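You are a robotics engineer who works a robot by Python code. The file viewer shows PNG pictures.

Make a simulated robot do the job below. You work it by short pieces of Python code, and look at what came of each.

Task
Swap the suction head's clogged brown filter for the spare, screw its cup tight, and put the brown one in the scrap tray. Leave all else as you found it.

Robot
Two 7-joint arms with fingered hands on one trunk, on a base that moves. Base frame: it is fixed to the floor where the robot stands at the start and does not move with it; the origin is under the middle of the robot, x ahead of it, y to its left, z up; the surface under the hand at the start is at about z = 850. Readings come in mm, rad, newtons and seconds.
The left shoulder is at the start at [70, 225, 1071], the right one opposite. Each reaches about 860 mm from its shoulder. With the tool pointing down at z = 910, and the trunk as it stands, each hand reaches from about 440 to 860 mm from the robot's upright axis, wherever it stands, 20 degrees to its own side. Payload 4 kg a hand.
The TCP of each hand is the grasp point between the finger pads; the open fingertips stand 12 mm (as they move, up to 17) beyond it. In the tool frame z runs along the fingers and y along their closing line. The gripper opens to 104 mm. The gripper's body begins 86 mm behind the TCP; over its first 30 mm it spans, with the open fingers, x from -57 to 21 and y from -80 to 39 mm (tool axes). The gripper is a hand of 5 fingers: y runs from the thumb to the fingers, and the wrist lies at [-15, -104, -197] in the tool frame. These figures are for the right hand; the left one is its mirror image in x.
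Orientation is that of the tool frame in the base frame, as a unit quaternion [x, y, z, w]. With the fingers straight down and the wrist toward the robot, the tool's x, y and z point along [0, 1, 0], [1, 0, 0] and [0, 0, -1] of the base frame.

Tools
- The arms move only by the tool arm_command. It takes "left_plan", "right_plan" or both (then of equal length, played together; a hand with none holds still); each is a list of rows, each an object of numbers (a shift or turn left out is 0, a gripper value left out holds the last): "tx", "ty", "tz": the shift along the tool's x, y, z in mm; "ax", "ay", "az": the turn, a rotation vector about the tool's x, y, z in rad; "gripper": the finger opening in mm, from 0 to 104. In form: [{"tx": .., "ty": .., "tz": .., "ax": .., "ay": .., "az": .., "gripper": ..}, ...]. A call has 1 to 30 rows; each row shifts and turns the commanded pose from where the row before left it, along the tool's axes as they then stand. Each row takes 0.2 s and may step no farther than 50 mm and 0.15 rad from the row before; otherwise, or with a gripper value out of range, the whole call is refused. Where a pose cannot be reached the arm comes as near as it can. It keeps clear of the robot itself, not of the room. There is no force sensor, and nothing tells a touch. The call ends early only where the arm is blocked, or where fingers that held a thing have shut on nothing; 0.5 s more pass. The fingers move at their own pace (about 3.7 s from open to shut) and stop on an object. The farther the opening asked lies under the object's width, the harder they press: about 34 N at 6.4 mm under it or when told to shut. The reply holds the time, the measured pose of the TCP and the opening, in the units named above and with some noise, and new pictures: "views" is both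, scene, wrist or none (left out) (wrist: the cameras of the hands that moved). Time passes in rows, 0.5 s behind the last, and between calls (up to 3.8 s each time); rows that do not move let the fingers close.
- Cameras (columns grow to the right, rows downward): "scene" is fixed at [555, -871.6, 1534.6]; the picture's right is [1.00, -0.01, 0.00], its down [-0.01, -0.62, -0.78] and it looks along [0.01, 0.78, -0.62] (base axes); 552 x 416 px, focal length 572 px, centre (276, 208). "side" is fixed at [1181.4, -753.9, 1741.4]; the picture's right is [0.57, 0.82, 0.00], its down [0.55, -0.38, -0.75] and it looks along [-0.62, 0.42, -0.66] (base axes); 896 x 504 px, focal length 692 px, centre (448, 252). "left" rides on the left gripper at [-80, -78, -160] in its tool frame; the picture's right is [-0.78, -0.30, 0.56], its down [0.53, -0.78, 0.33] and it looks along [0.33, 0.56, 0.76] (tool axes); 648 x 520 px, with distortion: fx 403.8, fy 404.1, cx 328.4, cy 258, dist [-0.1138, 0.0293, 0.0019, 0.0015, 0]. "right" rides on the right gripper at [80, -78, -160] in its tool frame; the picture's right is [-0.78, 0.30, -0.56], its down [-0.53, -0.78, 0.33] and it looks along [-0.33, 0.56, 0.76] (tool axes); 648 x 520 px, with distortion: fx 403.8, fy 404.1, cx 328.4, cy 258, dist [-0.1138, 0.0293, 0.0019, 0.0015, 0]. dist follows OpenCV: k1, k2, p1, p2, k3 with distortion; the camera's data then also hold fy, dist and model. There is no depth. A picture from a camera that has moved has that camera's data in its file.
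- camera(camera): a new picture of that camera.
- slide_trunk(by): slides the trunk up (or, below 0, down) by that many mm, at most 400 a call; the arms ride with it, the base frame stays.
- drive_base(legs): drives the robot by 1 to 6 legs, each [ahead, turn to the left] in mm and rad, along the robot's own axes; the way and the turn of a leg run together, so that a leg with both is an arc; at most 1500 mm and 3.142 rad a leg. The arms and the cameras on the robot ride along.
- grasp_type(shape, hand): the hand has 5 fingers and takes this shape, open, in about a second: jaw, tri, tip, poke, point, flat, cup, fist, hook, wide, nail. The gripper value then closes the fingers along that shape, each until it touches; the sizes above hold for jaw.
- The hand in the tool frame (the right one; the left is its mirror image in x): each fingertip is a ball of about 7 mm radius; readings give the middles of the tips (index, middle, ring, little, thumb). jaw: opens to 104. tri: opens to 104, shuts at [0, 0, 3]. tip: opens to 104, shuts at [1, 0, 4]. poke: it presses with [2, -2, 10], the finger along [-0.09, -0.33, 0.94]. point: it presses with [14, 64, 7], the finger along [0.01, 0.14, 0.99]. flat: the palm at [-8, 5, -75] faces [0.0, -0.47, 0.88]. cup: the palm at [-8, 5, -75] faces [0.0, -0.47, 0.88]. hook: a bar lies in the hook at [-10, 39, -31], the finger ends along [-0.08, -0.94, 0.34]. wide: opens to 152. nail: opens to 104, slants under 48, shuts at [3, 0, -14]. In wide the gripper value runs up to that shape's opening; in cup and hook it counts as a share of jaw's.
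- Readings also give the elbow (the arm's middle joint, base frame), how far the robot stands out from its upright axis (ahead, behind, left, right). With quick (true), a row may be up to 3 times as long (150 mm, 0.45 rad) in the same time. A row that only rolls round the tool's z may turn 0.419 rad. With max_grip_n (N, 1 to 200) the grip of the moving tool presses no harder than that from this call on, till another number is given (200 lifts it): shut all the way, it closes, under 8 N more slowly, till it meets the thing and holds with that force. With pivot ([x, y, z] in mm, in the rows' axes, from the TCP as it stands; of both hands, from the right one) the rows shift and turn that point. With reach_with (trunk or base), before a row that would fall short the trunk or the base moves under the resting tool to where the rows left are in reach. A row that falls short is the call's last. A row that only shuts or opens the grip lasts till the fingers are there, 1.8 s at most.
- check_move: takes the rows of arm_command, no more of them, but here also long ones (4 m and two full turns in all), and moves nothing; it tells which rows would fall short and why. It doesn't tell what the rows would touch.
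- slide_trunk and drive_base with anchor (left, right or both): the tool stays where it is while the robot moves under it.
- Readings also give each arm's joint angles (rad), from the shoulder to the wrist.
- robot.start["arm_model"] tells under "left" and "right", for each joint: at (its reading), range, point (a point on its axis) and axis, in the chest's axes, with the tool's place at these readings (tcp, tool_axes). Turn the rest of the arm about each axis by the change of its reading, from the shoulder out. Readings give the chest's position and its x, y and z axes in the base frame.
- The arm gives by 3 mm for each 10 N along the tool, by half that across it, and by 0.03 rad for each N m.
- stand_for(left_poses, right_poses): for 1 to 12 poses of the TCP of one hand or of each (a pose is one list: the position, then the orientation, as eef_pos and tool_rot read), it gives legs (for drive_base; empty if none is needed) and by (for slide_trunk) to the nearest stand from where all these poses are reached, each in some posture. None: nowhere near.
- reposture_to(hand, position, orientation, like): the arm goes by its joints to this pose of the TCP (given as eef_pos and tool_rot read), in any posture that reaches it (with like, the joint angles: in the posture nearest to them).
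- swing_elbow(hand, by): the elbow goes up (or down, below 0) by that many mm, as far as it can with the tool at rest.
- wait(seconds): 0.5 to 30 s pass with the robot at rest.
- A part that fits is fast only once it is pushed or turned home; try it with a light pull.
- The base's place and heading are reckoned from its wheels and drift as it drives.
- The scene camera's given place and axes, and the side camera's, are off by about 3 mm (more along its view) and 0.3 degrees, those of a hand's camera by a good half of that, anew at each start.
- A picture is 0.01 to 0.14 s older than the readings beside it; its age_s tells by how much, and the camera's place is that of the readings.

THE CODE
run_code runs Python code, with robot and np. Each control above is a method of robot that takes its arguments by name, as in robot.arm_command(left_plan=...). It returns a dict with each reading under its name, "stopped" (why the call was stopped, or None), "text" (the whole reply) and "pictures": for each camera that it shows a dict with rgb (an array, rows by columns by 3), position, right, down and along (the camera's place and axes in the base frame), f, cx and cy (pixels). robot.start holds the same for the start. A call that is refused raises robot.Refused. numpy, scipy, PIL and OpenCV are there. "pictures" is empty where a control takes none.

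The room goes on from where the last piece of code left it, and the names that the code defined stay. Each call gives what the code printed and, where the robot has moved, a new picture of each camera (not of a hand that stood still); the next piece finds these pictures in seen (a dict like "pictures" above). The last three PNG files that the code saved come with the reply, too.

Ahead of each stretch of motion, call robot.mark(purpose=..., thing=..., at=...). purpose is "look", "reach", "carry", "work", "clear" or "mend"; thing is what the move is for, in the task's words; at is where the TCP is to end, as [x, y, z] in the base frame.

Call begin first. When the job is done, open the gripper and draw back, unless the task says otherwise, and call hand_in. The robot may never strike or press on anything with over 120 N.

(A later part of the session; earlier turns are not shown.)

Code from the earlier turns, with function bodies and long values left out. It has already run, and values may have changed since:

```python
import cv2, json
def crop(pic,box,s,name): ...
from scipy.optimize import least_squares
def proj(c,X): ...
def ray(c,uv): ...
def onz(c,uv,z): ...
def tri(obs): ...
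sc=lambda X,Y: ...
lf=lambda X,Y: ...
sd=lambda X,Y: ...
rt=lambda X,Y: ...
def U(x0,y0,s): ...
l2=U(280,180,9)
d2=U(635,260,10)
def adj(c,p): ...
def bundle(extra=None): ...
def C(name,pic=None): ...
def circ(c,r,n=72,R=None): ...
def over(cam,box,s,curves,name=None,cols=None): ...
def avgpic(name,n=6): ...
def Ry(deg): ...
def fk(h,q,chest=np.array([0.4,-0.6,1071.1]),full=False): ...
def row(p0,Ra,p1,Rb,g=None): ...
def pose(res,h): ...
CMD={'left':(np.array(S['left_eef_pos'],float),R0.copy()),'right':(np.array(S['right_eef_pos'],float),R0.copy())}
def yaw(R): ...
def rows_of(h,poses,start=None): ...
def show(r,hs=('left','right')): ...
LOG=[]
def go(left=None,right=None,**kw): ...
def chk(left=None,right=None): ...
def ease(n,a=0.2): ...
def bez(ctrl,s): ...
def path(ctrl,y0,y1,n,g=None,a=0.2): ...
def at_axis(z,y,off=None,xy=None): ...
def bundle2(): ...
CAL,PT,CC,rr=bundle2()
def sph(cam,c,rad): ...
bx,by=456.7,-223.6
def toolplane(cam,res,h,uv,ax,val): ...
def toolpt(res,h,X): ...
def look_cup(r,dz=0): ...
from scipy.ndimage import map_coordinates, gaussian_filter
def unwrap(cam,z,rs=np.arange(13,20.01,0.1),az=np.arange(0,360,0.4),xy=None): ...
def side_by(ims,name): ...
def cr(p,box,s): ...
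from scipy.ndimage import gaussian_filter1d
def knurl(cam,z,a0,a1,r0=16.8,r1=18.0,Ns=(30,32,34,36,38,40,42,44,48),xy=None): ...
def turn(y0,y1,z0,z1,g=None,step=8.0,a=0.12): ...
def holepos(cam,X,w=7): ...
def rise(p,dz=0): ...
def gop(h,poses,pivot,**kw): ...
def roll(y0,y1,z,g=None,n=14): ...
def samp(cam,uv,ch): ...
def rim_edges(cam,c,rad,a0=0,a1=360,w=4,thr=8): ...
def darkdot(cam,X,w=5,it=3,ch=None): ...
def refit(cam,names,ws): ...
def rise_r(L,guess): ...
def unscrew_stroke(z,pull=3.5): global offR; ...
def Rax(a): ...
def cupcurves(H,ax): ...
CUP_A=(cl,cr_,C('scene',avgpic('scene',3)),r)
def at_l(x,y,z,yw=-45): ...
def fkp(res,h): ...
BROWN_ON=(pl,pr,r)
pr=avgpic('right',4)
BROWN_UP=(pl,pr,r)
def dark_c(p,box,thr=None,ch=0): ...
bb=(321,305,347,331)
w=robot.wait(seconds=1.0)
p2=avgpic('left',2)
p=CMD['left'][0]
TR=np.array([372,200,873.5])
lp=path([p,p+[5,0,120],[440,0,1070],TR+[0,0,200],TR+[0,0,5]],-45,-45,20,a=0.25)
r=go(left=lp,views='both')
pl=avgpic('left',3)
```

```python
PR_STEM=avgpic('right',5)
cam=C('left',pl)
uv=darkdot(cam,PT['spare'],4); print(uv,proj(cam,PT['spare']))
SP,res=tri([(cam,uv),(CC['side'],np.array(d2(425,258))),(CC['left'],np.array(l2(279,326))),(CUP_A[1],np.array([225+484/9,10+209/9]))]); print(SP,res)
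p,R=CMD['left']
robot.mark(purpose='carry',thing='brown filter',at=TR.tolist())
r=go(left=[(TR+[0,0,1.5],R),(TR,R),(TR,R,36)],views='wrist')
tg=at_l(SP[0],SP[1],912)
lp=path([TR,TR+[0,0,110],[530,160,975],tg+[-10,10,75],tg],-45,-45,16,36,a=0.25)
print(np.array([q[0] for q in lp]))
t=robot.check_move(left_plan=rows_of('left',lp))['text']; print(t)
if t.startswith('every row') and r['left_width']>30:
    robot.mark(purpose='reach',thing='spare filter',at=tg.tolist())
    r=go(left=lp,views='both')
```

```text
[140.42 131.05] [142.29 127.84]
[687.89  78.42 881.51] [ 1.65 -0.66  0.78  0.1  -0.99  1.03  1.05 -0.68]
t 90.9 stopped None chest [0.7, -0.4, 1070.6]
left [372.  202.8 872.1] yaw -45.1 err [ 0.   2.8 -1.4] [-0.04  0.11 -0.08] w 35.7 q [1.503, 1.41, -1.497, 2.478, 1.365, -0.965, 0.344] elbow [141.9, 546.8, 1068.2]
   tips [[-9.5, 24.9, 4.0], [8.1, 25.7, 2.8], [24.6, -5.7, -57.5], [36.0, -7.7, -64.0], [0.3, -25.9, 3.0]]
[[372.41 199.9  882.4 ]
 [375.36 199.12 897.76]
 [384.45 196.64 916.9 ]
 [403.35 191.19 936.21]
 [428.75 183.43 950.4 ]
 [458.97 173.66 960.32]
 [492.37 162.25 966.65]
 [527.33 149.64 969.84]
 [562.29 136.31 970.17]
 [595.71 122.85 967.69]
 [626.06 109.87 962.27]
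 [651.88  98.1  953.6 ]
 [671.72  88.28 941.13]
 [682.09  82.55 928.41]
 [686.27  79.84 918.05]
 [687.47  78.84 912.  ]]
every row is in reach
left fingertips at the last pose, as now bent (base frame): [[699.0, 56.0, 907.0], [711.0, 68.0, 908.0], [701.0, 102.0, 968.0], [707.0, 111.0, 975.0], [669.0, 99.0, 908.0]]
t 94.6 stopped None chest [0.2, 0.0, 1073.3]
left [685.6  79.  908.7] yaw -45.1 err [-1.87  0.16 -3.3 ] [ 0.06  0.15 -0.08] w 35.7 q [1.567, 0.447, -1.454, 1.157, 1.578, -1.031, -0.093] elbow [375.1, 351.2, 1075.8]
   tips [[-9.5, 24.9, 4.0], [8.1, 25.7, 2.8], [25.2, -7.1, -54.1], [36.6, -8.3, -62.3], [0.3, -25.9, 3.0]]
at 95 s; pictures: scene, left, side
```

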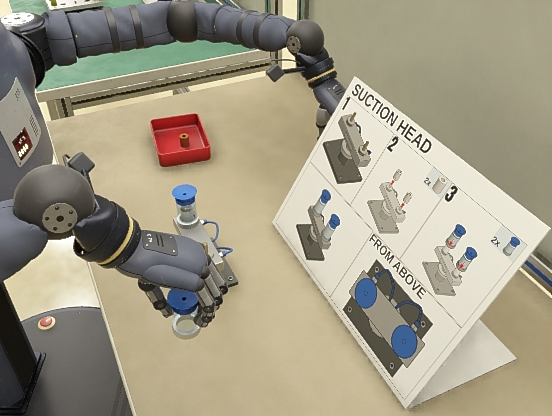

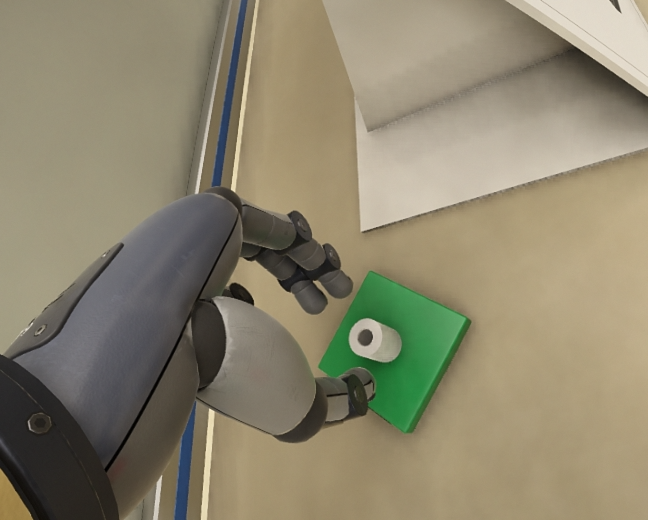

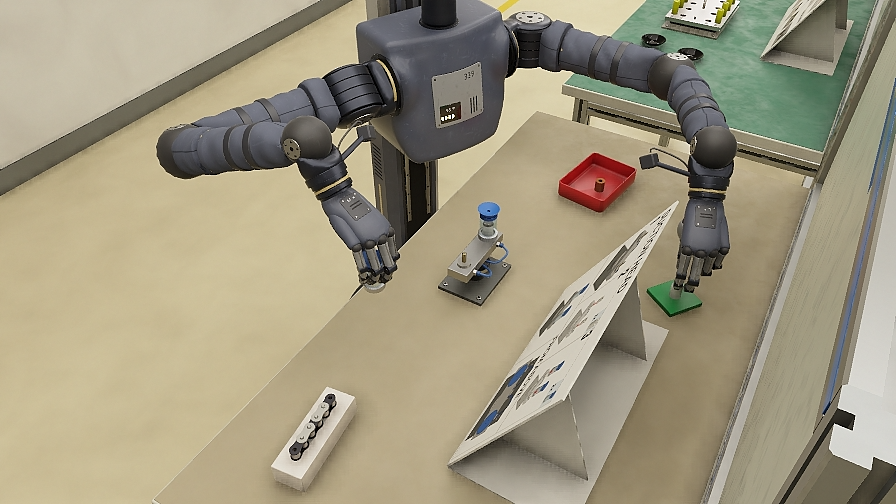

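```python
TCN={}
for h in ('left','right'):
    L=[x for x in LOG if h in x['pictures']]
    acc={k:[] for k in ('position','right','down','along')}
    for x in L:
        p,R=pose(x,h); c=x['pictures'][h]
        acc['position'].append(R.T@(c['position']-p))
        for k in ('right','down','along'): acc[k].append(R.T@c[k])
    TCN[h]=dict(L[0]['pictures'][h]); TCN[h].update({k:np.mean(v,0) for k,v in acc.items()})
    print(h,{k:np.round(TCN[h][k],3).tolist() for k in acc})
def TC(h,pic):
    c=adj(TCN[h],CAL[h]); c['rgb']=pic['rgb']; return c
def circ_pts(cam,c,ax,rad,side=0,n=60,lim=0.15):
    # side: 0 all, +1 half facing the camera, -1 half facing away
    R=Rax(ax if ax[2]>0 else -np.array(ax)); t=np.arange(n)*2*np.pi/n
    e=np.stack([np.cos(t),np.sin(t),0*t],1)@R.T; tg=np.cross(ax,e); X=c+rad*e
    v=cam['position']-X; v-=np.outer(v@ax,ax); v/=np.linalg.norm(v,axis=1)[:,None]
    m=np.ones(n,bool) if side==0 else side*(e*v).sum(1)>lim
    return X,tg,m
def line_pts(cam,c0,c1,rad,n=12):
    ax=(c1-c0)/np.linalg.norm(c1-c0); v=cam['position']-c0; v-=ax*(v@ax); D=np.linalg.norm(v); v/=D; u=np.cross(ax,v)
    X=[c0+(c1-c0)*s+rad*(v*rad/D+sg*u*np.sqrt(1-(rad/D)**2)) for sg in(1,-1) for s in np.linspace(.1,.9,n)]
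    return np.array(X),np.tile(ax,(2*n,1)),np.ones(2*n,bool)
def edgefit(views,model,x0,sig0,ws=(5,3,2,1.5,1.5),thr=3):
    x=np.array(x0,float); x0=np.array(x0,float)
    ims=[[gaussian_filter(np.asarray(c['rgb'],float)[...,k],.5) for k in range(3)] for c,_ in views]
    for w in ws:
        data=[]
        for (cam,mask),im in zip(views,ims):
            X,T,m=model(cam,x); uv=proj(cam,X); t=proj(cam,X+.05*T)-uv
            n=np.stack([t[:,1],-t[:,0]],1); n/=np.linalg.norm(n,axis=1)[:,None]
            s=np.arange(-w-1.5,w+1.51,.1); q=uv[:,None]+n[:,None]*s[None,:,None]
            gr=np.sqrt(sum(gaussian_filter1d(samp(cam,q,ch),5,order=1,axis=1)**2 for ch in im))*10
            gr=gr[:,15:-15]; s=s[15:-15]; k=gr.argmax(1)
            ok=m&(gr.max(1)>thr)&(k>0)&(k<len(s)-1)
            if mask is not None: ok&=mask(uv)
            data.append((cam,ok,(uv+n*s[k][:,None])[ok],n[ok]))
        def f(x): return np.concatenate([((proj(c,model(c,x)[0][ok])-e)*n).sum(1)/.4 for c,ok,e,n in data]+[(x-x0)/sig0])
        q=least_squares(f,x,loss='cauchy',x_scale='jac'); x=q.x
    cov=np.linalg.inv(q.jac.T@q.jac)
    print('fit',np.round(x,3).tolist(),'sd',np.round(np.sqrt(np.diag(cov)),3).tolist(),'n',[int(d_[1].sum()) for d_ in data],'med res %.2f'%(np.median(abs(q.fun))*.4))
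    return x
def cat(parts): return tuple(np.concatenate([p[i] for p in parts]) for i in range(3))
def filt_model(sgn):
    # x: top centre (3), slope of the axis (top to bottom) in x and y
    def m(cam,x):
        c=x[:3]; ax=np.array([x[3],x[4],sgn]); ax/=np.linalg.norm(ax); b=c+ax*FH
        return cat([circ_pts(cam,c,ax,10),circ_pts(cam,c,ax,4.5,n=30),circ_pts(cam,b,ax,10,1),line_pts(cam,c,b,10)])
    return m
FH=26
def drawfit(cam,model,x,box,s,name=None,extra=[]):
    X,T,m=model(cam,x); return over(cam,box,s,[X[m]]+extra,name)
pl=avgpic('left',5); cam=TC('left',pl)
dd=ray(cam,(365.5,337.5)); X=cam['position']+dd*(27-cam['position'][2])/dd[2]; print(X,toolpt(r,'left',SP))
x=edgefit([(cam,None)],filt_model(1),np.r_[X,0,0],np.array([5,5,1.5,.004,.004]))
drawfit(cam,filt_model(1),x,(330,300,420,385),10,'a.png')
XS=x.copy()
print(fkp(r,'left'))
```

```text
left {'position': [-79.402, -77.293, -160.664], 'right': [-0.775, -0.296, 0.558], 'down': [0.535, -0.777, 0.331], 'along': [0.335, 0.555, 0.761]}
right {'position': [79.676, -77.513, -159.633], 'right': [-0.776, 0.297, -0.556], 'down': [-0.535, -0.777, 0.333], 'along': [-0.333, 0.556, 0.762]}
[-1.31  2.7  27.  ] [ 1.24  2.1  27.18]
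fit [-1.375, 2.66, 26.541, 0.021, 0.024] sd [0.218, 0.21, 0.502, 0.004, 0.004] n [136] med res 0.19
[686.75  80.04 908.66]
at 95 s; pictures: a.png
```

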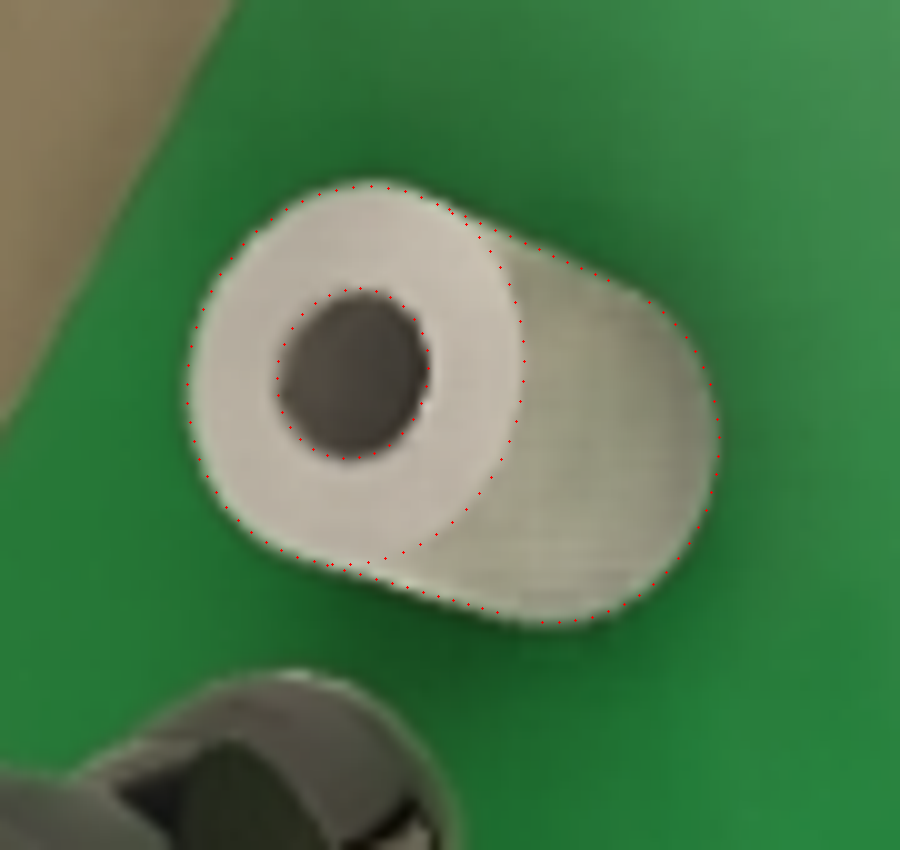

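```python
for FH in (23,24,25):
    x=edgefit([(cam,None)],filt_model(1),np.r_[XS[:3],0,0],np.array([5,5,3,.1,.1]))
FH=24
nothumb=lambda uv:~((uv[:,1]>339)&(uv[:,0]>318))
for pic,_,rr_ in (BROWN_ON,BROWN_UP):
    c=TC('left',pic); dd=ray(c,dark_c(pic,bb)); X=c['position']+dd*(-6-c['position'][2])/dd[2]
    x=edgefit([(c,nothumb)],filt_model(1),np.r_[X,0,0],np.array([5,5,3,.2,.2]))
    print('axis at tips',x[:2]+x[3:]*(3.3-x[2]))
    tp=np.array(rr_['left_fingertips'])[[0,1,4],:2]
    print('tips centre',least_squares(lambda v:np.linalg.norm(tp-v[:2],axis=1)-v[2],[0,0,16]).x)
drawfit(c,filt_model(1),x,(295,280,395,375),9,'a.png')
```

```text
fit [-2.31, 1.73, 24.392, -0.011, -0.011] sd [0.191, 0.188, 0.455, 0.004, 0.004] n [137] med res 0.11
fit [-2.005, 2.038, 25.09, 0.001, 0.001] sd [0.191, 0.187, 0.447, 0.004, 0.004] n [137] med res 0.10
fit [-1.689, 2.348, 25.817, 0.012, 0.014] sd [0.206, 0.2, 0.476, 0.004, 0.004] n [137] med res 0.11
fit [-3.125, 3.322, -7.856, 0.0, -0.011] sd [0.221, 0.243, 0.46, 0.004, 0.005] n [100] med res 0.11
axis at tips [-3.12  3.2 ]
tips centre [-3.81  2.77 15.93]
fit [-4.069, 4.573, -7.023, 0.056, -0.045] sd [0.218, 0.227, 0.438, 0.004, 0.006] n [107] med res 0.11
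axis at tips [-3.5   4.11]
tips centre [-4.16  3.07 14.69]
at 95 s; pictures: a.png
```

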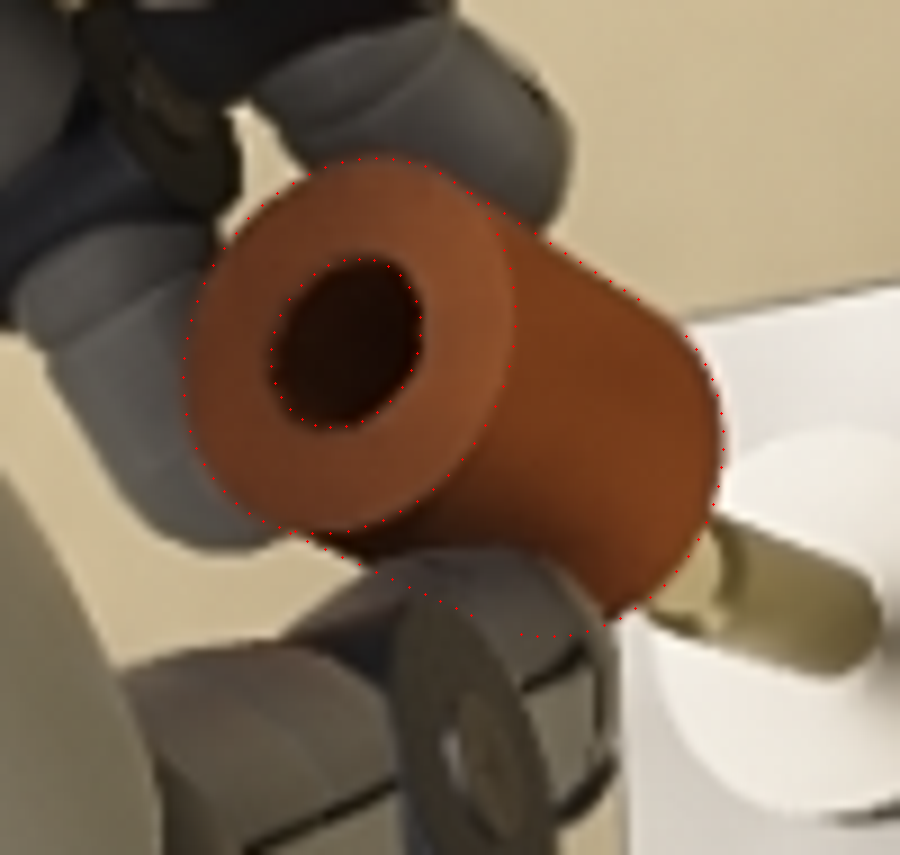

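```python
p,R=CMD['left']
dt=np.array([-1.9,2.1,25.5])-np.array([0.8,0.6,-7.0])
tg=p+R@dt
robot.mark(purpose='reach',thing='spare filter',at=tg.tolist())
lp=[(np.r_[tg[:2],p[2]+(tg[2]-p[2])*s],R,32) for s in (.25,.6,.88,1)]
r=go(left=lp,views='wrist')
def fit_in_hand(z0=-7,guess=(327,326),mask=nothumb,draw='a.png'):
    pic=avgpic('left',4); c=TC('left',pic)
    g=gaussian_filter(np.asarray(pic['rgb'],float).mean(-1),4)-gaussian_filter(np.asarray(pic['rgb'],float).mean(-1),10)
    x0,y0=int(guess[0])-12,int(guess[1])-12; sub=g[y0:y0+25,x0:x0+25]; iy,ix=np.unravel_index(sub.argmin(),sub.shape)
    dd=ray(c,(x0+ix+.5,y0+iy+.5)); X=c['position']+dd*(z0-c['position'][2])/dd[2]
    x=edgefit([(c,mask)],filt_model(1),np.r_[X,0,0],np.array([5,5,3,.2,.2]))
    drawfit(c,filt_model(1),x,(285,275,415,385),8,draw)
    return x,pic
x,pic=fit_in_hand(mask=None)
```

```text
t 95.6 stopped None chest [0.2, 0.0, 1073.3]
left [688.   76.6 877.8] yaw -45.1 err [ 1.38  0.73 -1.7 ] [ 0.06  0.15 -0.08] w 32.3 q [1.513, 0.442, -1.461, 1.155, 1.546, -0.984, -0.094] elbow [375.9, 348.4, 1055.7]
   tips [[-8.3, 23.0, 4.1], [7.4, 22.7, 4.2], [25.2, -7.1, -54.1], [36.6, -8.3, -62.3], [-0.2, -24.6, 3.7]]
fit [-0.425, -0.644, -5.826, 0.0, 0.003] sd [0.17, 0.157, 0.337, 0.003, 0.003] n [137] med res 0.10
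at 96 s; pictures: scene, left, side, a.png
```

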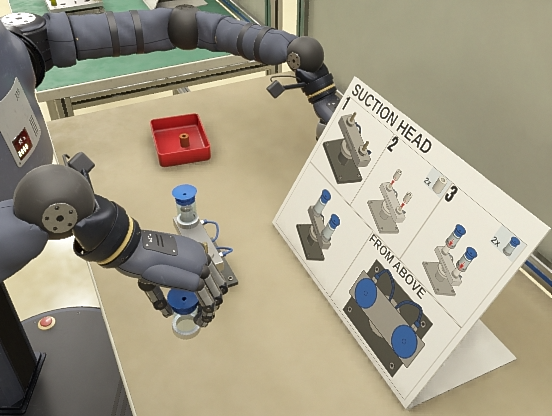

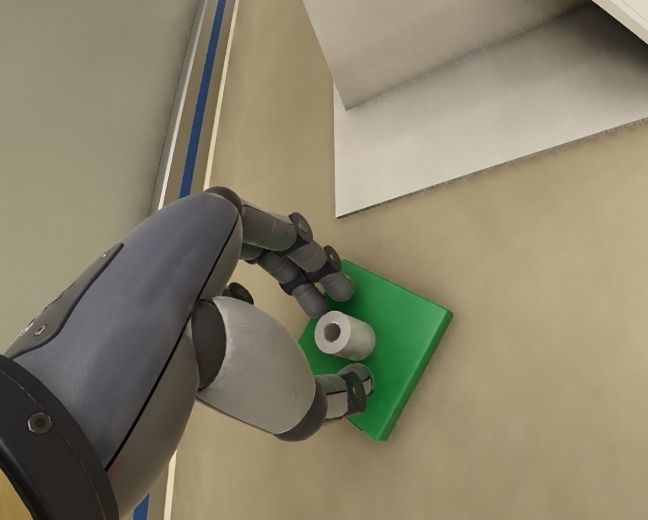

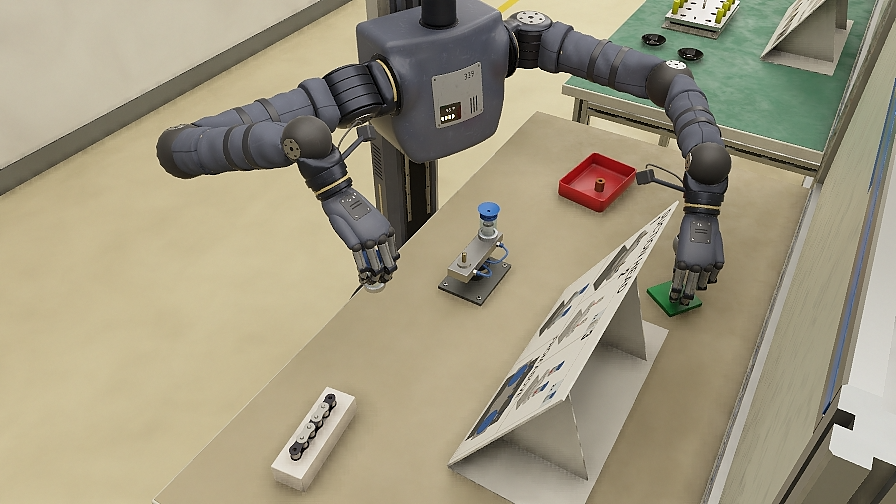

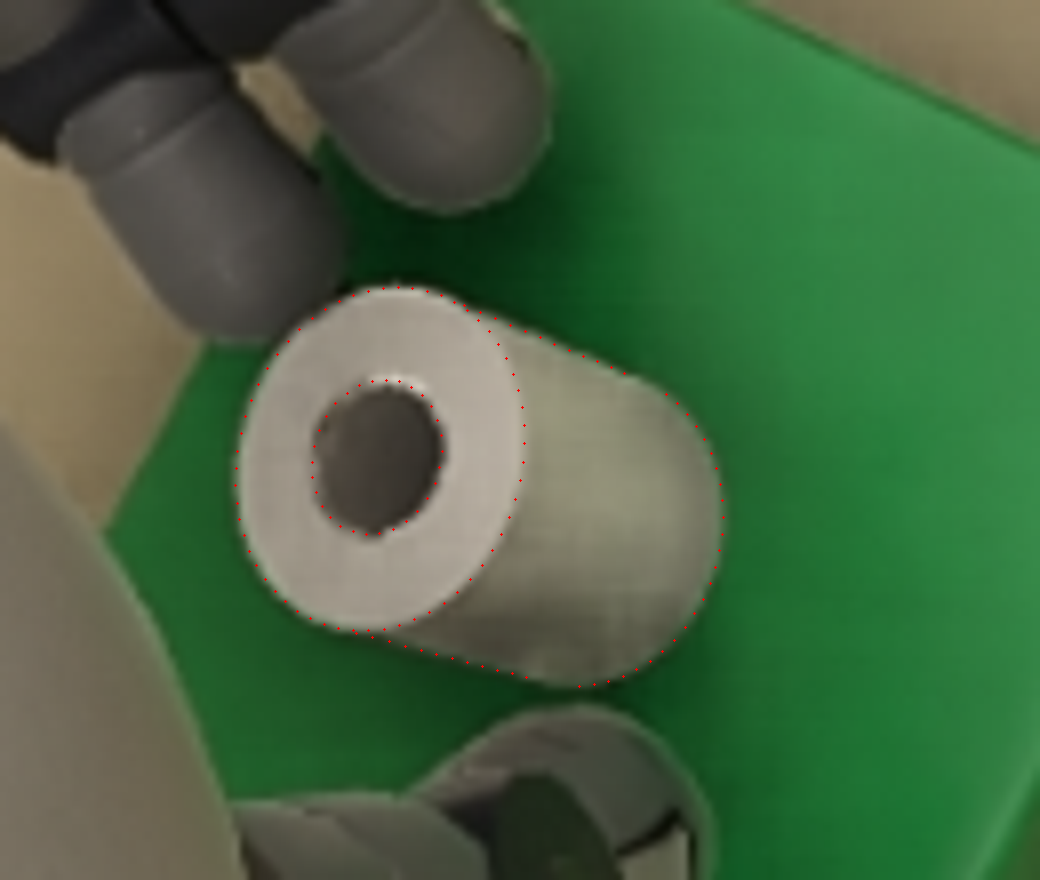

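```python
p,R=CMD['left']
tg=p+R@np.array([-0.7,-0.9,0.8])
r=go(left=[(tg,R,26),(tg,R,0)],max_grip_n=6,views='wrist')
x,pic=fit_in_hand()
```

```text
t 97.5 stopped None chest [0.2, 0.0, 1073.3]
left [687.1  76.5 877.7] yaw -45.1 err [ 1.61  0.49 -1.  ] [ 0.    0.   -0.08] w 12.4 q [1.513, 0.445, -1.463, 1.166, 1.543, -0.984, -0.087] elbow [377.1, 347.7, 1058.2]
   tips [[-7.0, 13.3, 4.8], [7.3, 11.5, 3.9], [24.5, -6.5, -60.5], [37.2, -7.9, -66.5], [-1.4, -16.2, 2.1]]
fit [0.164, -0.331, -6.48, 0.011, 0.005] sd [0.287, 0.311, 0.564, 0.004, 0.009] n [86] med res 0.18
at 97 s; pictures: scene, left, side, a.png
```

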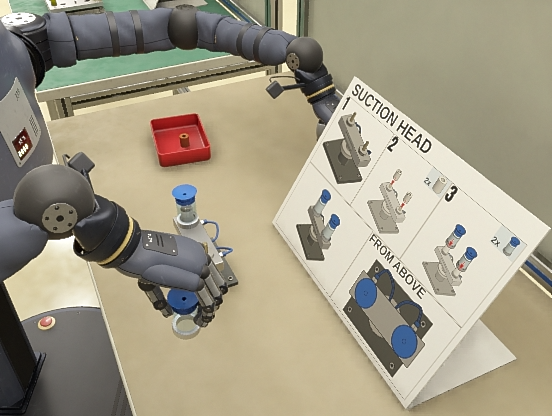

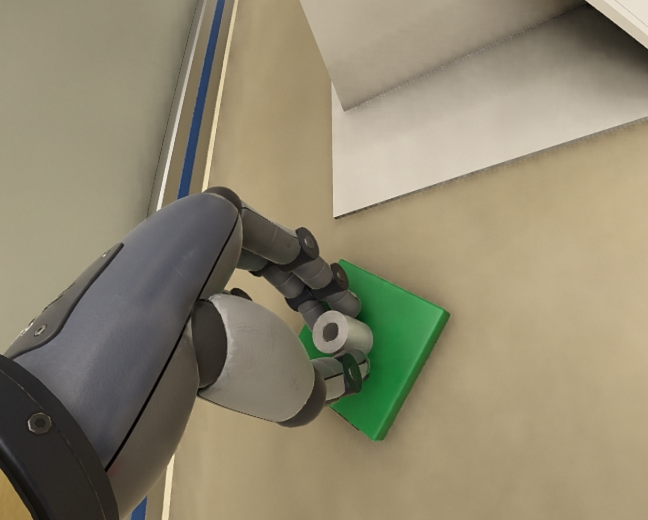

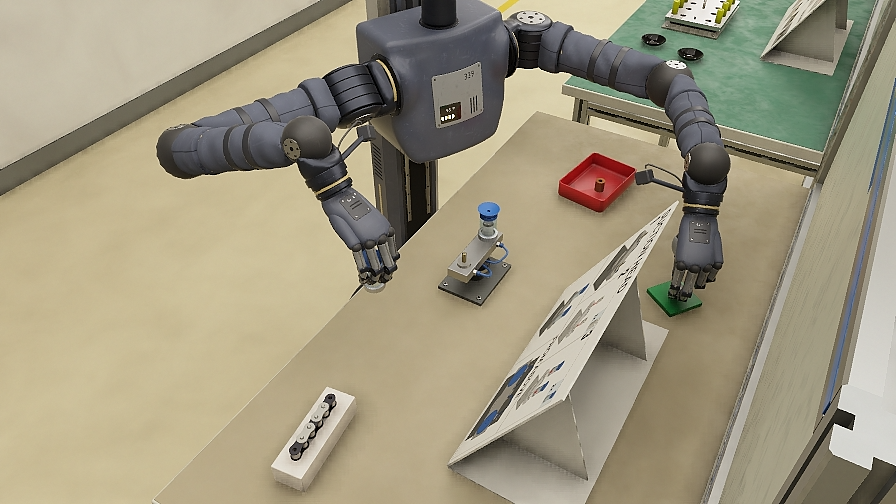

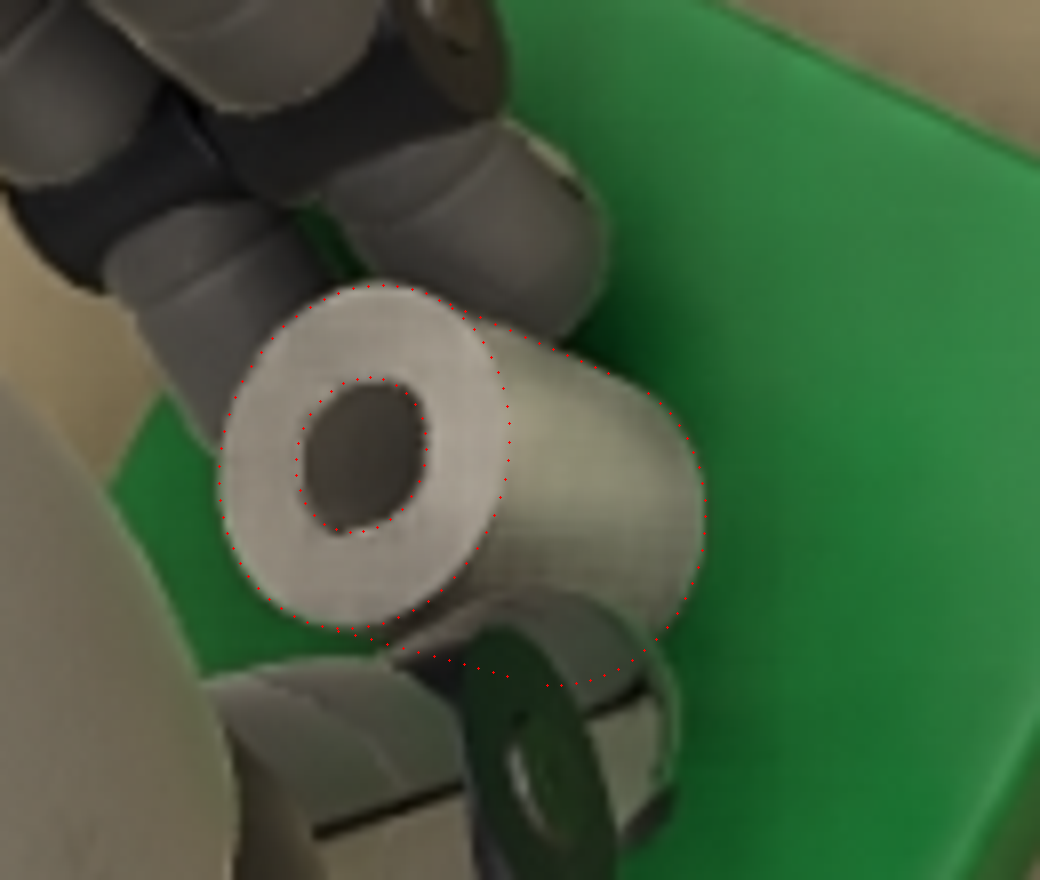

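```python
p,R=CMD['left']
tg=np.array([bx,by,974.])-R@np.array([0.3,-0.3,0])
ctrl=[p,p+[0,10,130],[430,170,1000],[430,20,1050],[455,-190,1080],tg+[0,0,70],tg]
lp=[(bez(ctrl,s),R) for s in ease(22,0.3)]
sg=np.array([PT['sign_bl']+(PT['sign_tl']-PT['sign_bl'])*a+(PT['sign_br']-PT['sign_bl'])*b for a in np.linspace(0,1,30) for b in np.linspace(0,1,40)])
hp=np.array([[x_,y_,z_] for x_ in(-24,58) for y_ in(-68,50) for z_ in(-129,-60,-20)]+[[0,0,18],[-80,-78,-160],[15,-104,-197]])
for q in lp:
    W=q[0]+hp@R.T
    print(q[0],'sign %.0f'%np.min(np.linalg.norm(W[:,None]-sg[None],axis=2)),'cup dxy %.0f dz %.0f'%(np.linalg.norm(q[0][:2]-PT['orim'][:2]),q[0][2]-18-982))
print([int(np.linalg.norm([x_['tx'],x_['ty'],x_['tz']])) for x_ in rows_of('left',lp)])
chk(left=lp)
```

```text
[684.85  76.98 888.56] sign 69 cup dxy 345 dz -111
[681.23  79.21 903.58] sign 62 cup dxy 344 dz -96
[671.68  83.12 921.95] sign 53 cup dxy 339 dz -78
[653.77  88.27 941.76] sign 51 cup dxy 330 dz -58
[626.6   92.88 961.44] sign 65 cup dxy 315 dz -39
[591.53  93.53 980.06] sign 79 cup dxy 293 dz -20
[556.75  87.01 995.45] sign 93 cup dxy 269 dz -5
[ 525.75   72.43 1008.41] sign 111 cup dxy 241 dz 8
[ 500.14   49.98 1019.58] sign 112 cup dxy 210 dz 20
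[ 480.52   20.72 1029.15] sign 110 cup dxy 176 dz 29
[ 466.72  -13.69 1037.01] sign 112 cup dxy 139 dz 37
[ 458.08  -51.12 1042.84] sign 121 cup dxy 101 dz 43
[ 453.58  -89.24 1046.16] sign 136 cup dxy 65 dz 46
[ 452.1  -125.68 1046.45] sign 150 cup dxy 37 dz 46
[ 452.51 -158.23 1043.19] sign 160 cup dxy 35 dz 43
[ 453.79 -185.08 1035.96] sign 165 cup dxy 53 dz 36
[ 455.17 -204.73 1024.7 ] sign 165 cup dxy 70 dz 25
[ 456.05 -215.76 1011.88] sign 162 cup dxy 80 dz 12
[ 456.49 -221.13  999.2 ] sign 158 cup dxy 85 dz -1
[ 456.65 -223.29  988.03] sign 153 cup dxy 87 dz -12
[ 456.69 -223.93  979.41] sign 149 cup dxy 87 dz -21
[ 456.7  -224.02  974.  ] sign 146 cup dxy 88 dz -26
[9, 15, 21, 27, 33, 39, 38, 36, 35, 36, 37, 38, 38, 36, 32, 27, 22, 16, 13, 11, 8, 5]
every row is in reach
left fingertips at the last pose, as now bent (base frame): [[460.0, -238.0, 970.0], [471.0, -226.0, 970.0], [470.0, -200.0, 1033.0], [477.0, -192.0, 1039.0], [445.0, -212.0, 971.0]]
at 97 s; pictures: scene, side
```

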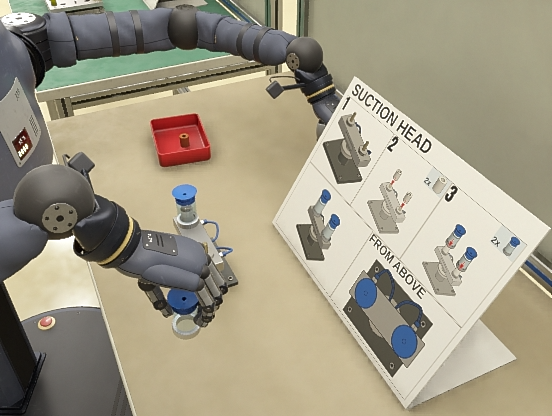

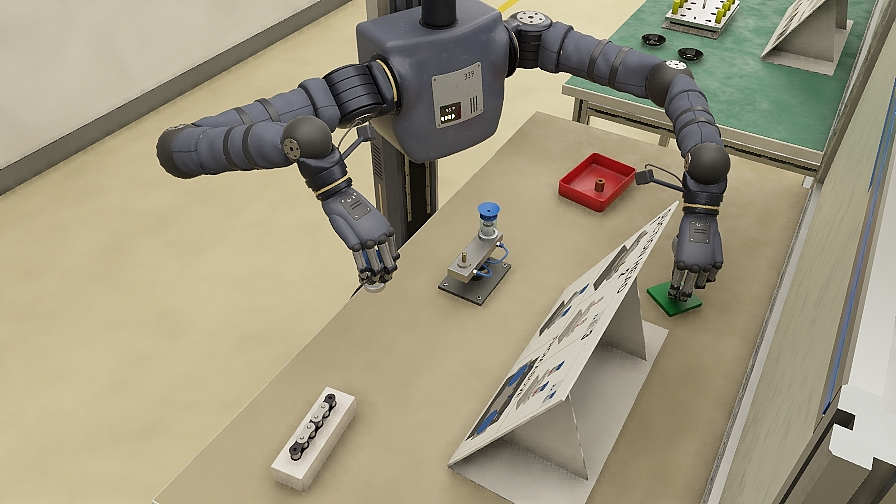

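```python
robot.mark(purpose='carry',thing='spare filter',at=tg.tolist())
r=go(left=lp,views='both')
x,pl=fit_in_hand(guess=(330,331))
pr=avgpic('right',4)
cv=[circ([bx,by,945],3.6,30),circ([bx,by,924],13),circ([bx,by,924],3.6,30),np.array([PT[k] for k in ('s1','s3','c1','c2')])]
over(C('left',pl),(280,250,490,430),5,cv,'b.png')
over(C('right',pr),(0,30,170,260),4,cv,'c.png')
print(fkp(r,'left'))
```

```text
t 102.4 stopped None chest [-0.3, -0.4, 1071.1]
left [ 456.8 -224.8  973.2] yaw -45.1 err [ 0.1  -0.78 -0.8 ] [-0.04  0.11 -0.08] w 11.8 q [1.871, -0.103, -1.576, 1.491, 1.374, -1.129, 0.922] elbow [379.3, 169.8, 1168.6]
   tips [[-8.4, 12.5, 4.3], [8.6, 11.0, 4.7], [24.8, -3.7, -65.8], [36.7, -5.0, -70.8], [0.3, -15.6, 3.3]]
fit [1.062, -0.493, -5.835, -0.032, 0.013] sd [0.303, 0.329, 0.601, 0.004, 0.009] n [80] med res 0.10
[ 456.46 -224.12  972.48]
at 102 s; pictures: scene, left, side, a.png, b.png, c.png
```

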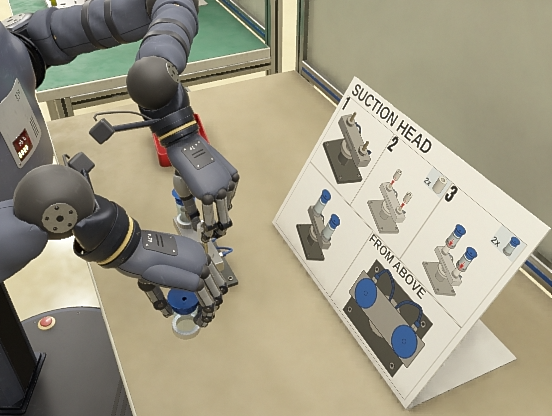

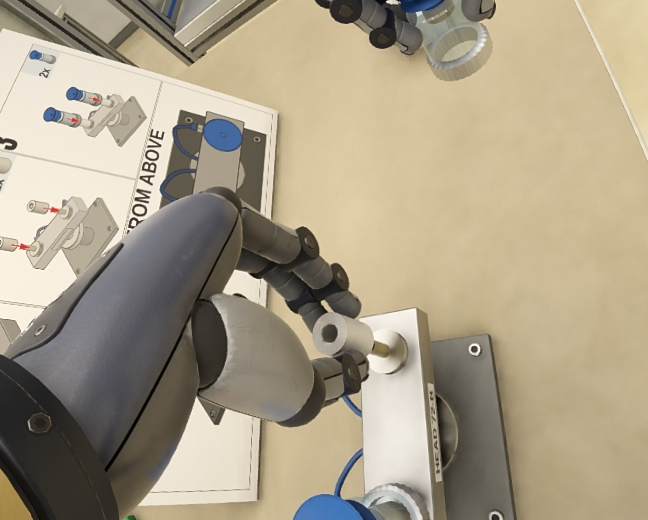

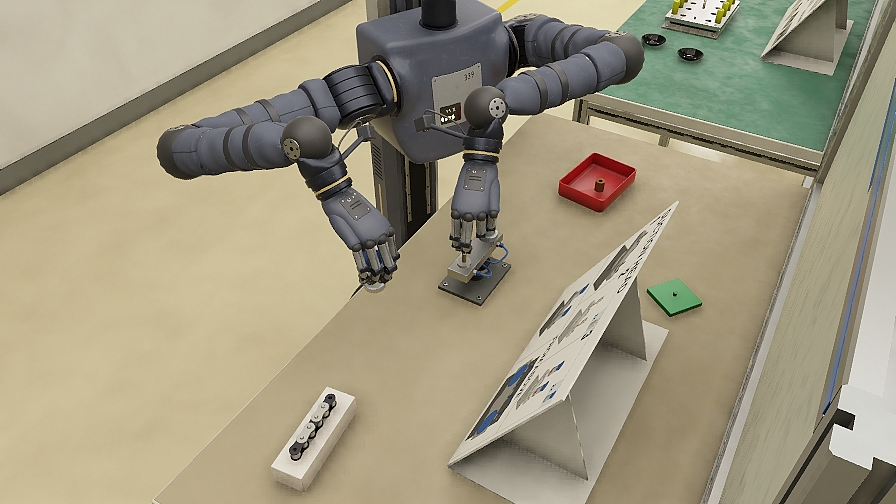

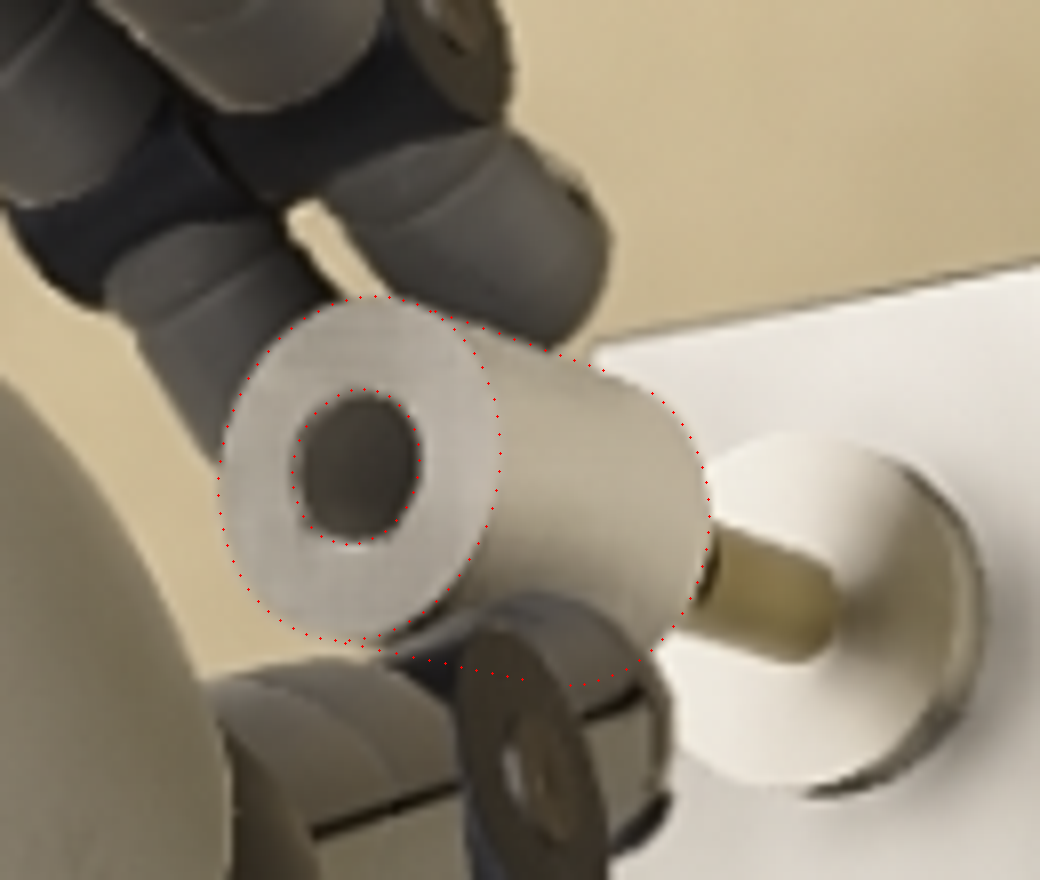

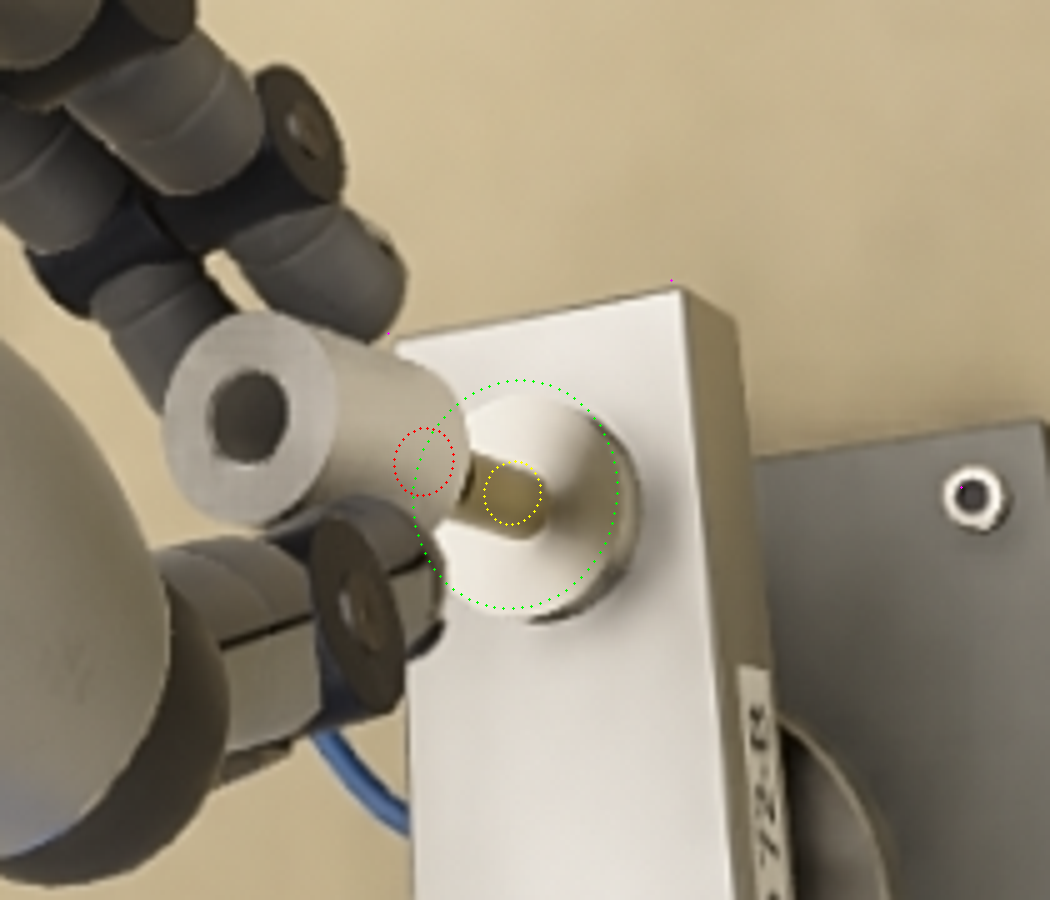

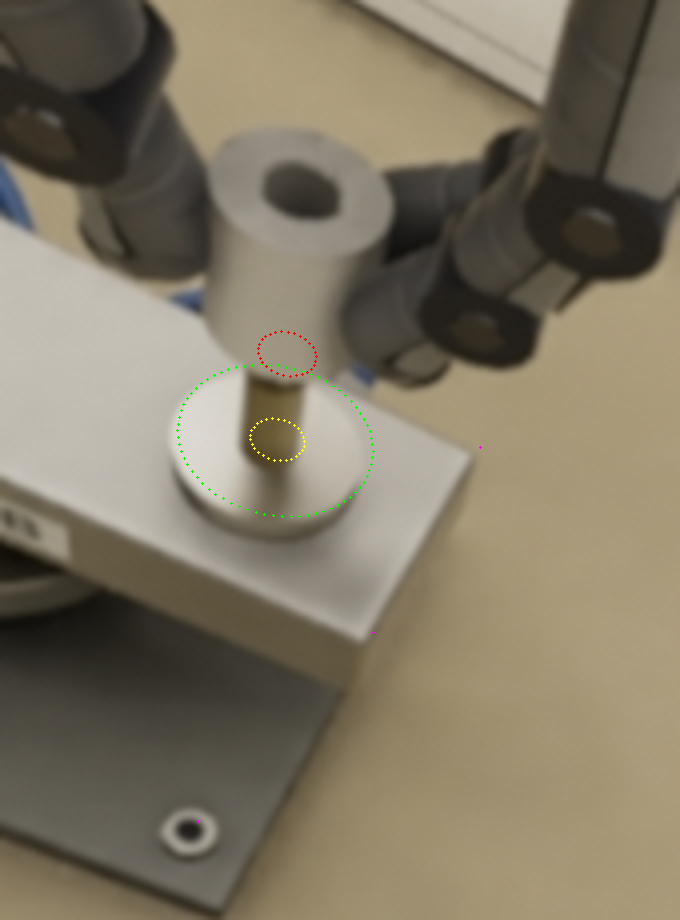

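```python
ZB=923.5
def refit_pts(cam,pairs):
    f=lambda p:np.concatenate([p/np.array([1,1,1,.002,.002,.002])]+[(proj(adj(cam,p),X)-np.array(uv))/s for X,uv,s in pairs])
    q=least_squares(f,np.zeros(6),x_scale=[1,1,1,.002,.002,.002]); print('refit res',q.fun[6:],q.x[:3]); return adj(cam,q.x)
ub=U(280,250,5); uc=U(0,30,4)
c0=C('left',pl); c1=C('right',pr)
cl=refit_pts(c0,[(PT['s1'],darkdot(c0,PT['s1'],6),.3),(PT['c1'],ub(682,289),.5),(PT['c2'],ub(395,344),.5)])
cr_=refit_pts(c1,[(PT['s1'],darkdot(c1,PT['s1'],6),.3),(PT['c1'],uc(362,639),.5),(PT['c2'],uc(473,455),.5)])
def stem_model(cam,x):
    c=x[:3]; up=np.array([0,0,1.])
    return cat([circ_pts(cam,c,up,x[3]),circ_pts(cam,c,up,x[4],1,n=30),line_pts(cam,c,c+up*x[5],x[4])])
xs=edgefit([(cl,lambda uv:uv[:,0]>374),(cr_,lambda uv:uv[:,1]>127)],stem_model,[bx,by,ZB,13,3.7,15],np.array([2,2,2,.5,.5,.001]),ws=(2,1.5,1.2,1.2))
xf=edgefit([(cl,lambda uv:~((uv[:,1]>347)&(uv[:,0]>330))),(cr_,None)],filt_model(-1),[bx+.7,by,979,0,0],np.array([5,5,3,.2,.2]),ws=(3,2,1.5,1.5))
def fbot(xf):
    ax=np.array([xf[3],xf[4],-1]); return xf[:3]+FH*ax/np.linalg.norm(ax)
print('bottom',fbot(xf),'offset',fbot(xf)[:2]-xs[:2],'top offset',xf[:2]-xs[:2])
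for c,box,nm in((cl,(300,295,420,385),'a.png'),(cr_,(25,50,120,175),'b.png')):
    X,T,m=stem_model(c,xs); drawfit(c,filt_model(-1),xf,box,8,nm,[X[m]])
```

```text
refit res [-0.33  0.15 -0.28  0.17  0.58 -0.68] [-0.73 -0.79  0.74]
refit res [ 0.06 -0.65  0.83  0.81 -0.74 -0.12] [ 0.67 -0.88  0.8 ]
fit [457.151, -223.339, 923.249, 12.749, 3.815, 15.0] sd [0.065, 0.045, 0.146, 0.04, 0.032, 0.001] n [67, 80] med res 0.11
fit [458.33, -222.934, 977.741, -0.027, -0.031] sd [0.07, 0.044, 0.095, 0.004, 0.003] n [104, 123] med res 0.28
bottom [ 457.68 -223.68  953.76] offset [ 0.53 -0.35] top offset [1.18 0.4 ]
at 102 s; pictures: a.png, b.png
```

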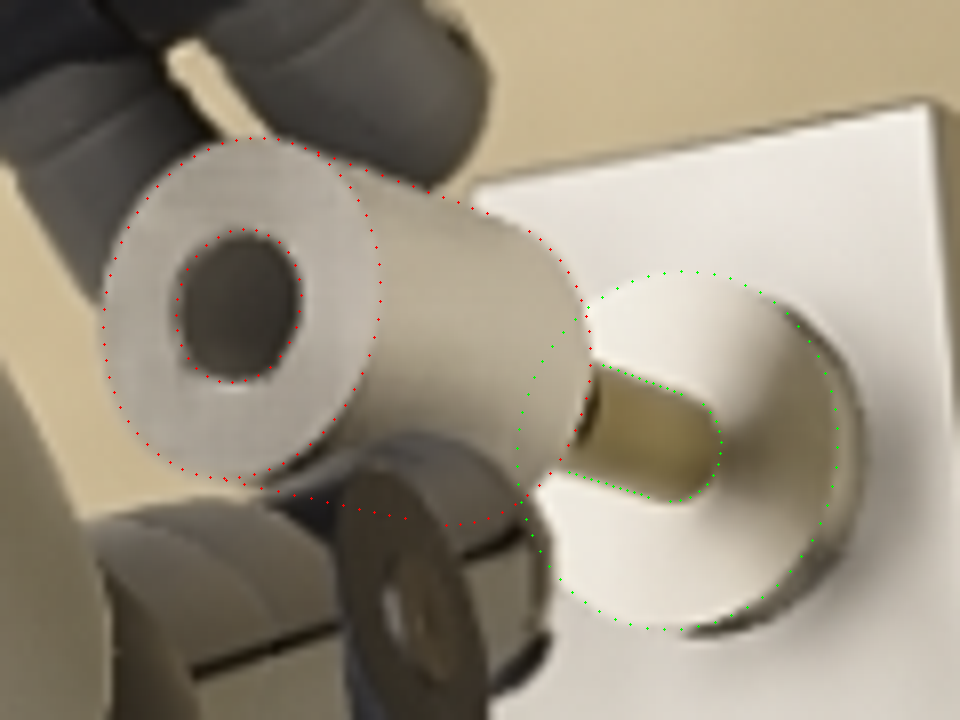

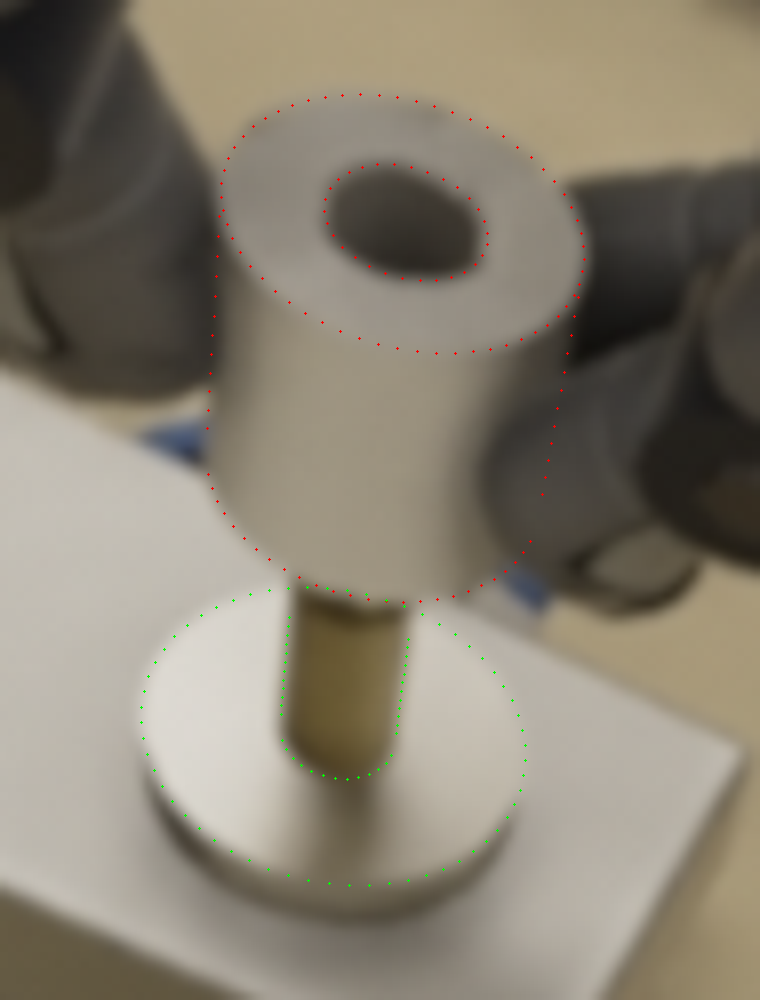

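```python
XST=xs.copy()
def regcam(cam,mask):
    # register a camera on the screw and on the boss and stem
    cam=refit_pts(cam,[(PT['s1'],darkdot(cam,PT['s1'],6),.3)])
    return cam
def track(cam_old,pic_new,h,pts,half=7):
    # carry a registered camera over to a new picture by following small patches
    g0=np.asarray(cam_old['rgb'],np.float32).mean(-1); g1=np.asarray(pic_new['rgb'],np.float32).mean(-1)
    c=C(h,pic_new); pairs=[]
    for X in pts:
        u0=proj(cam_old,X); u1=proj(c,X)
        T=cv2.getRectSubPix(g0,(2*half+1,2*half+1),tuple(u0-.5)); I=cv2.getRectSubPix(g1,(2*half+15,2*half+15),tuple(u1-.5))
        M=cv2.matchTemplate(cv2.resize(I,None,fx=8,fy=8,interpolation=cv2.INTER_CUBIC),cv2.resize(T,None,fx=8,fy=8,interpolation=cv2.INTER_CUBIC),cv2.TM_CCOEFF_NORMED)
        iy,ix=np.unravel_index(M.argmax(),M.shape)
        if M.max()>.85: pairs.append((X,u1+np.array([ix,iy])/8-7,.15))
    return refit_pts(c,pairs)
LM=[PT['s1'],PT['c1'],PT['p1']+[0,0,1]]
def measure_filter(g):
    global cl,cr_
    cl=track(cl,avgpic('left',3),'left',LM); cr_=track(cr_,avgpic('right',3),'right',LM)
    xf=edgefit([(cl,lambda uv:~((uv[:,1]>347)&(uv[:,0]>330))),(cr_,None)],filt_model(-1),g,np.array([5,5,3,.2,.2]),ws=(4,3,2,1.5,1.5))
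    print('bottom',fbot(xf),'offset',fbot(xf)[:2]-XST[:2],'top offset',xf[:2]-XST[:2])
    for c,box,nm in((cl,(290,285,410,385),'a.png'),(cr_,(25,60,120,175),'b.png')):
        X,T,m=stem_model(c,XST); drawfit(c,filt_model(-1),xf,box,8,nm,[X[m]])
    return xf
p,R=CMD['left']
robot.mark(purpose='carry',thing='spare filter',at=(p+[-0.5,0.1,-31]).tolist())
r=go(left=[(p+[-0.5,0.1,-4],R),(p+[-0.5,0.1,-7.5],R)],views='wrist')
xf=measure_filter(xf+[-.5,.1,-7.5,0,0])
```

```text
t 103.3 stopped None chest [-0.4, -0.4, 1071.1]
left [ 456.4 -223.8  965.3] yaw -45.1 err [ 0.2   0.12 -1.2 ] [ 0.    0.   -0.08] w 11.7 q [1.861, -0.103, -1.587, 1.501, 1.354, -1.122, 0.935] elbow [383.0, 172.7, 1161.9]
   tips [[-8.4, 12.5, 4.3], [8.6, 11.0, 4.7], [24.8, -3.7, -65.8], [36.7, -5.0, -70.8], [0.3, -15.6, 3.3]]
refit res [ 0.13 -0.18  0.25 -0.08 -0.47  0.22] [-0.35 -0.55  0.85]
refit res [-0.05 -0.19 -0.06  0.06  0.19  0.04] [ 0.69 -0.88  0.55]
fit [456.645, -223.472, 970.022, -0.024, -0.026] sd [0.065, 0.042, 0.093, 0.003, 0.003] n [104, 123] med res 0.20
bottom [ 456.06 -224.09  946.04] offset [-1.09 -0.76] top offset [-0.51 -0.13]
at 103 s; pictures: scene, left, side, a.png, b.png
```

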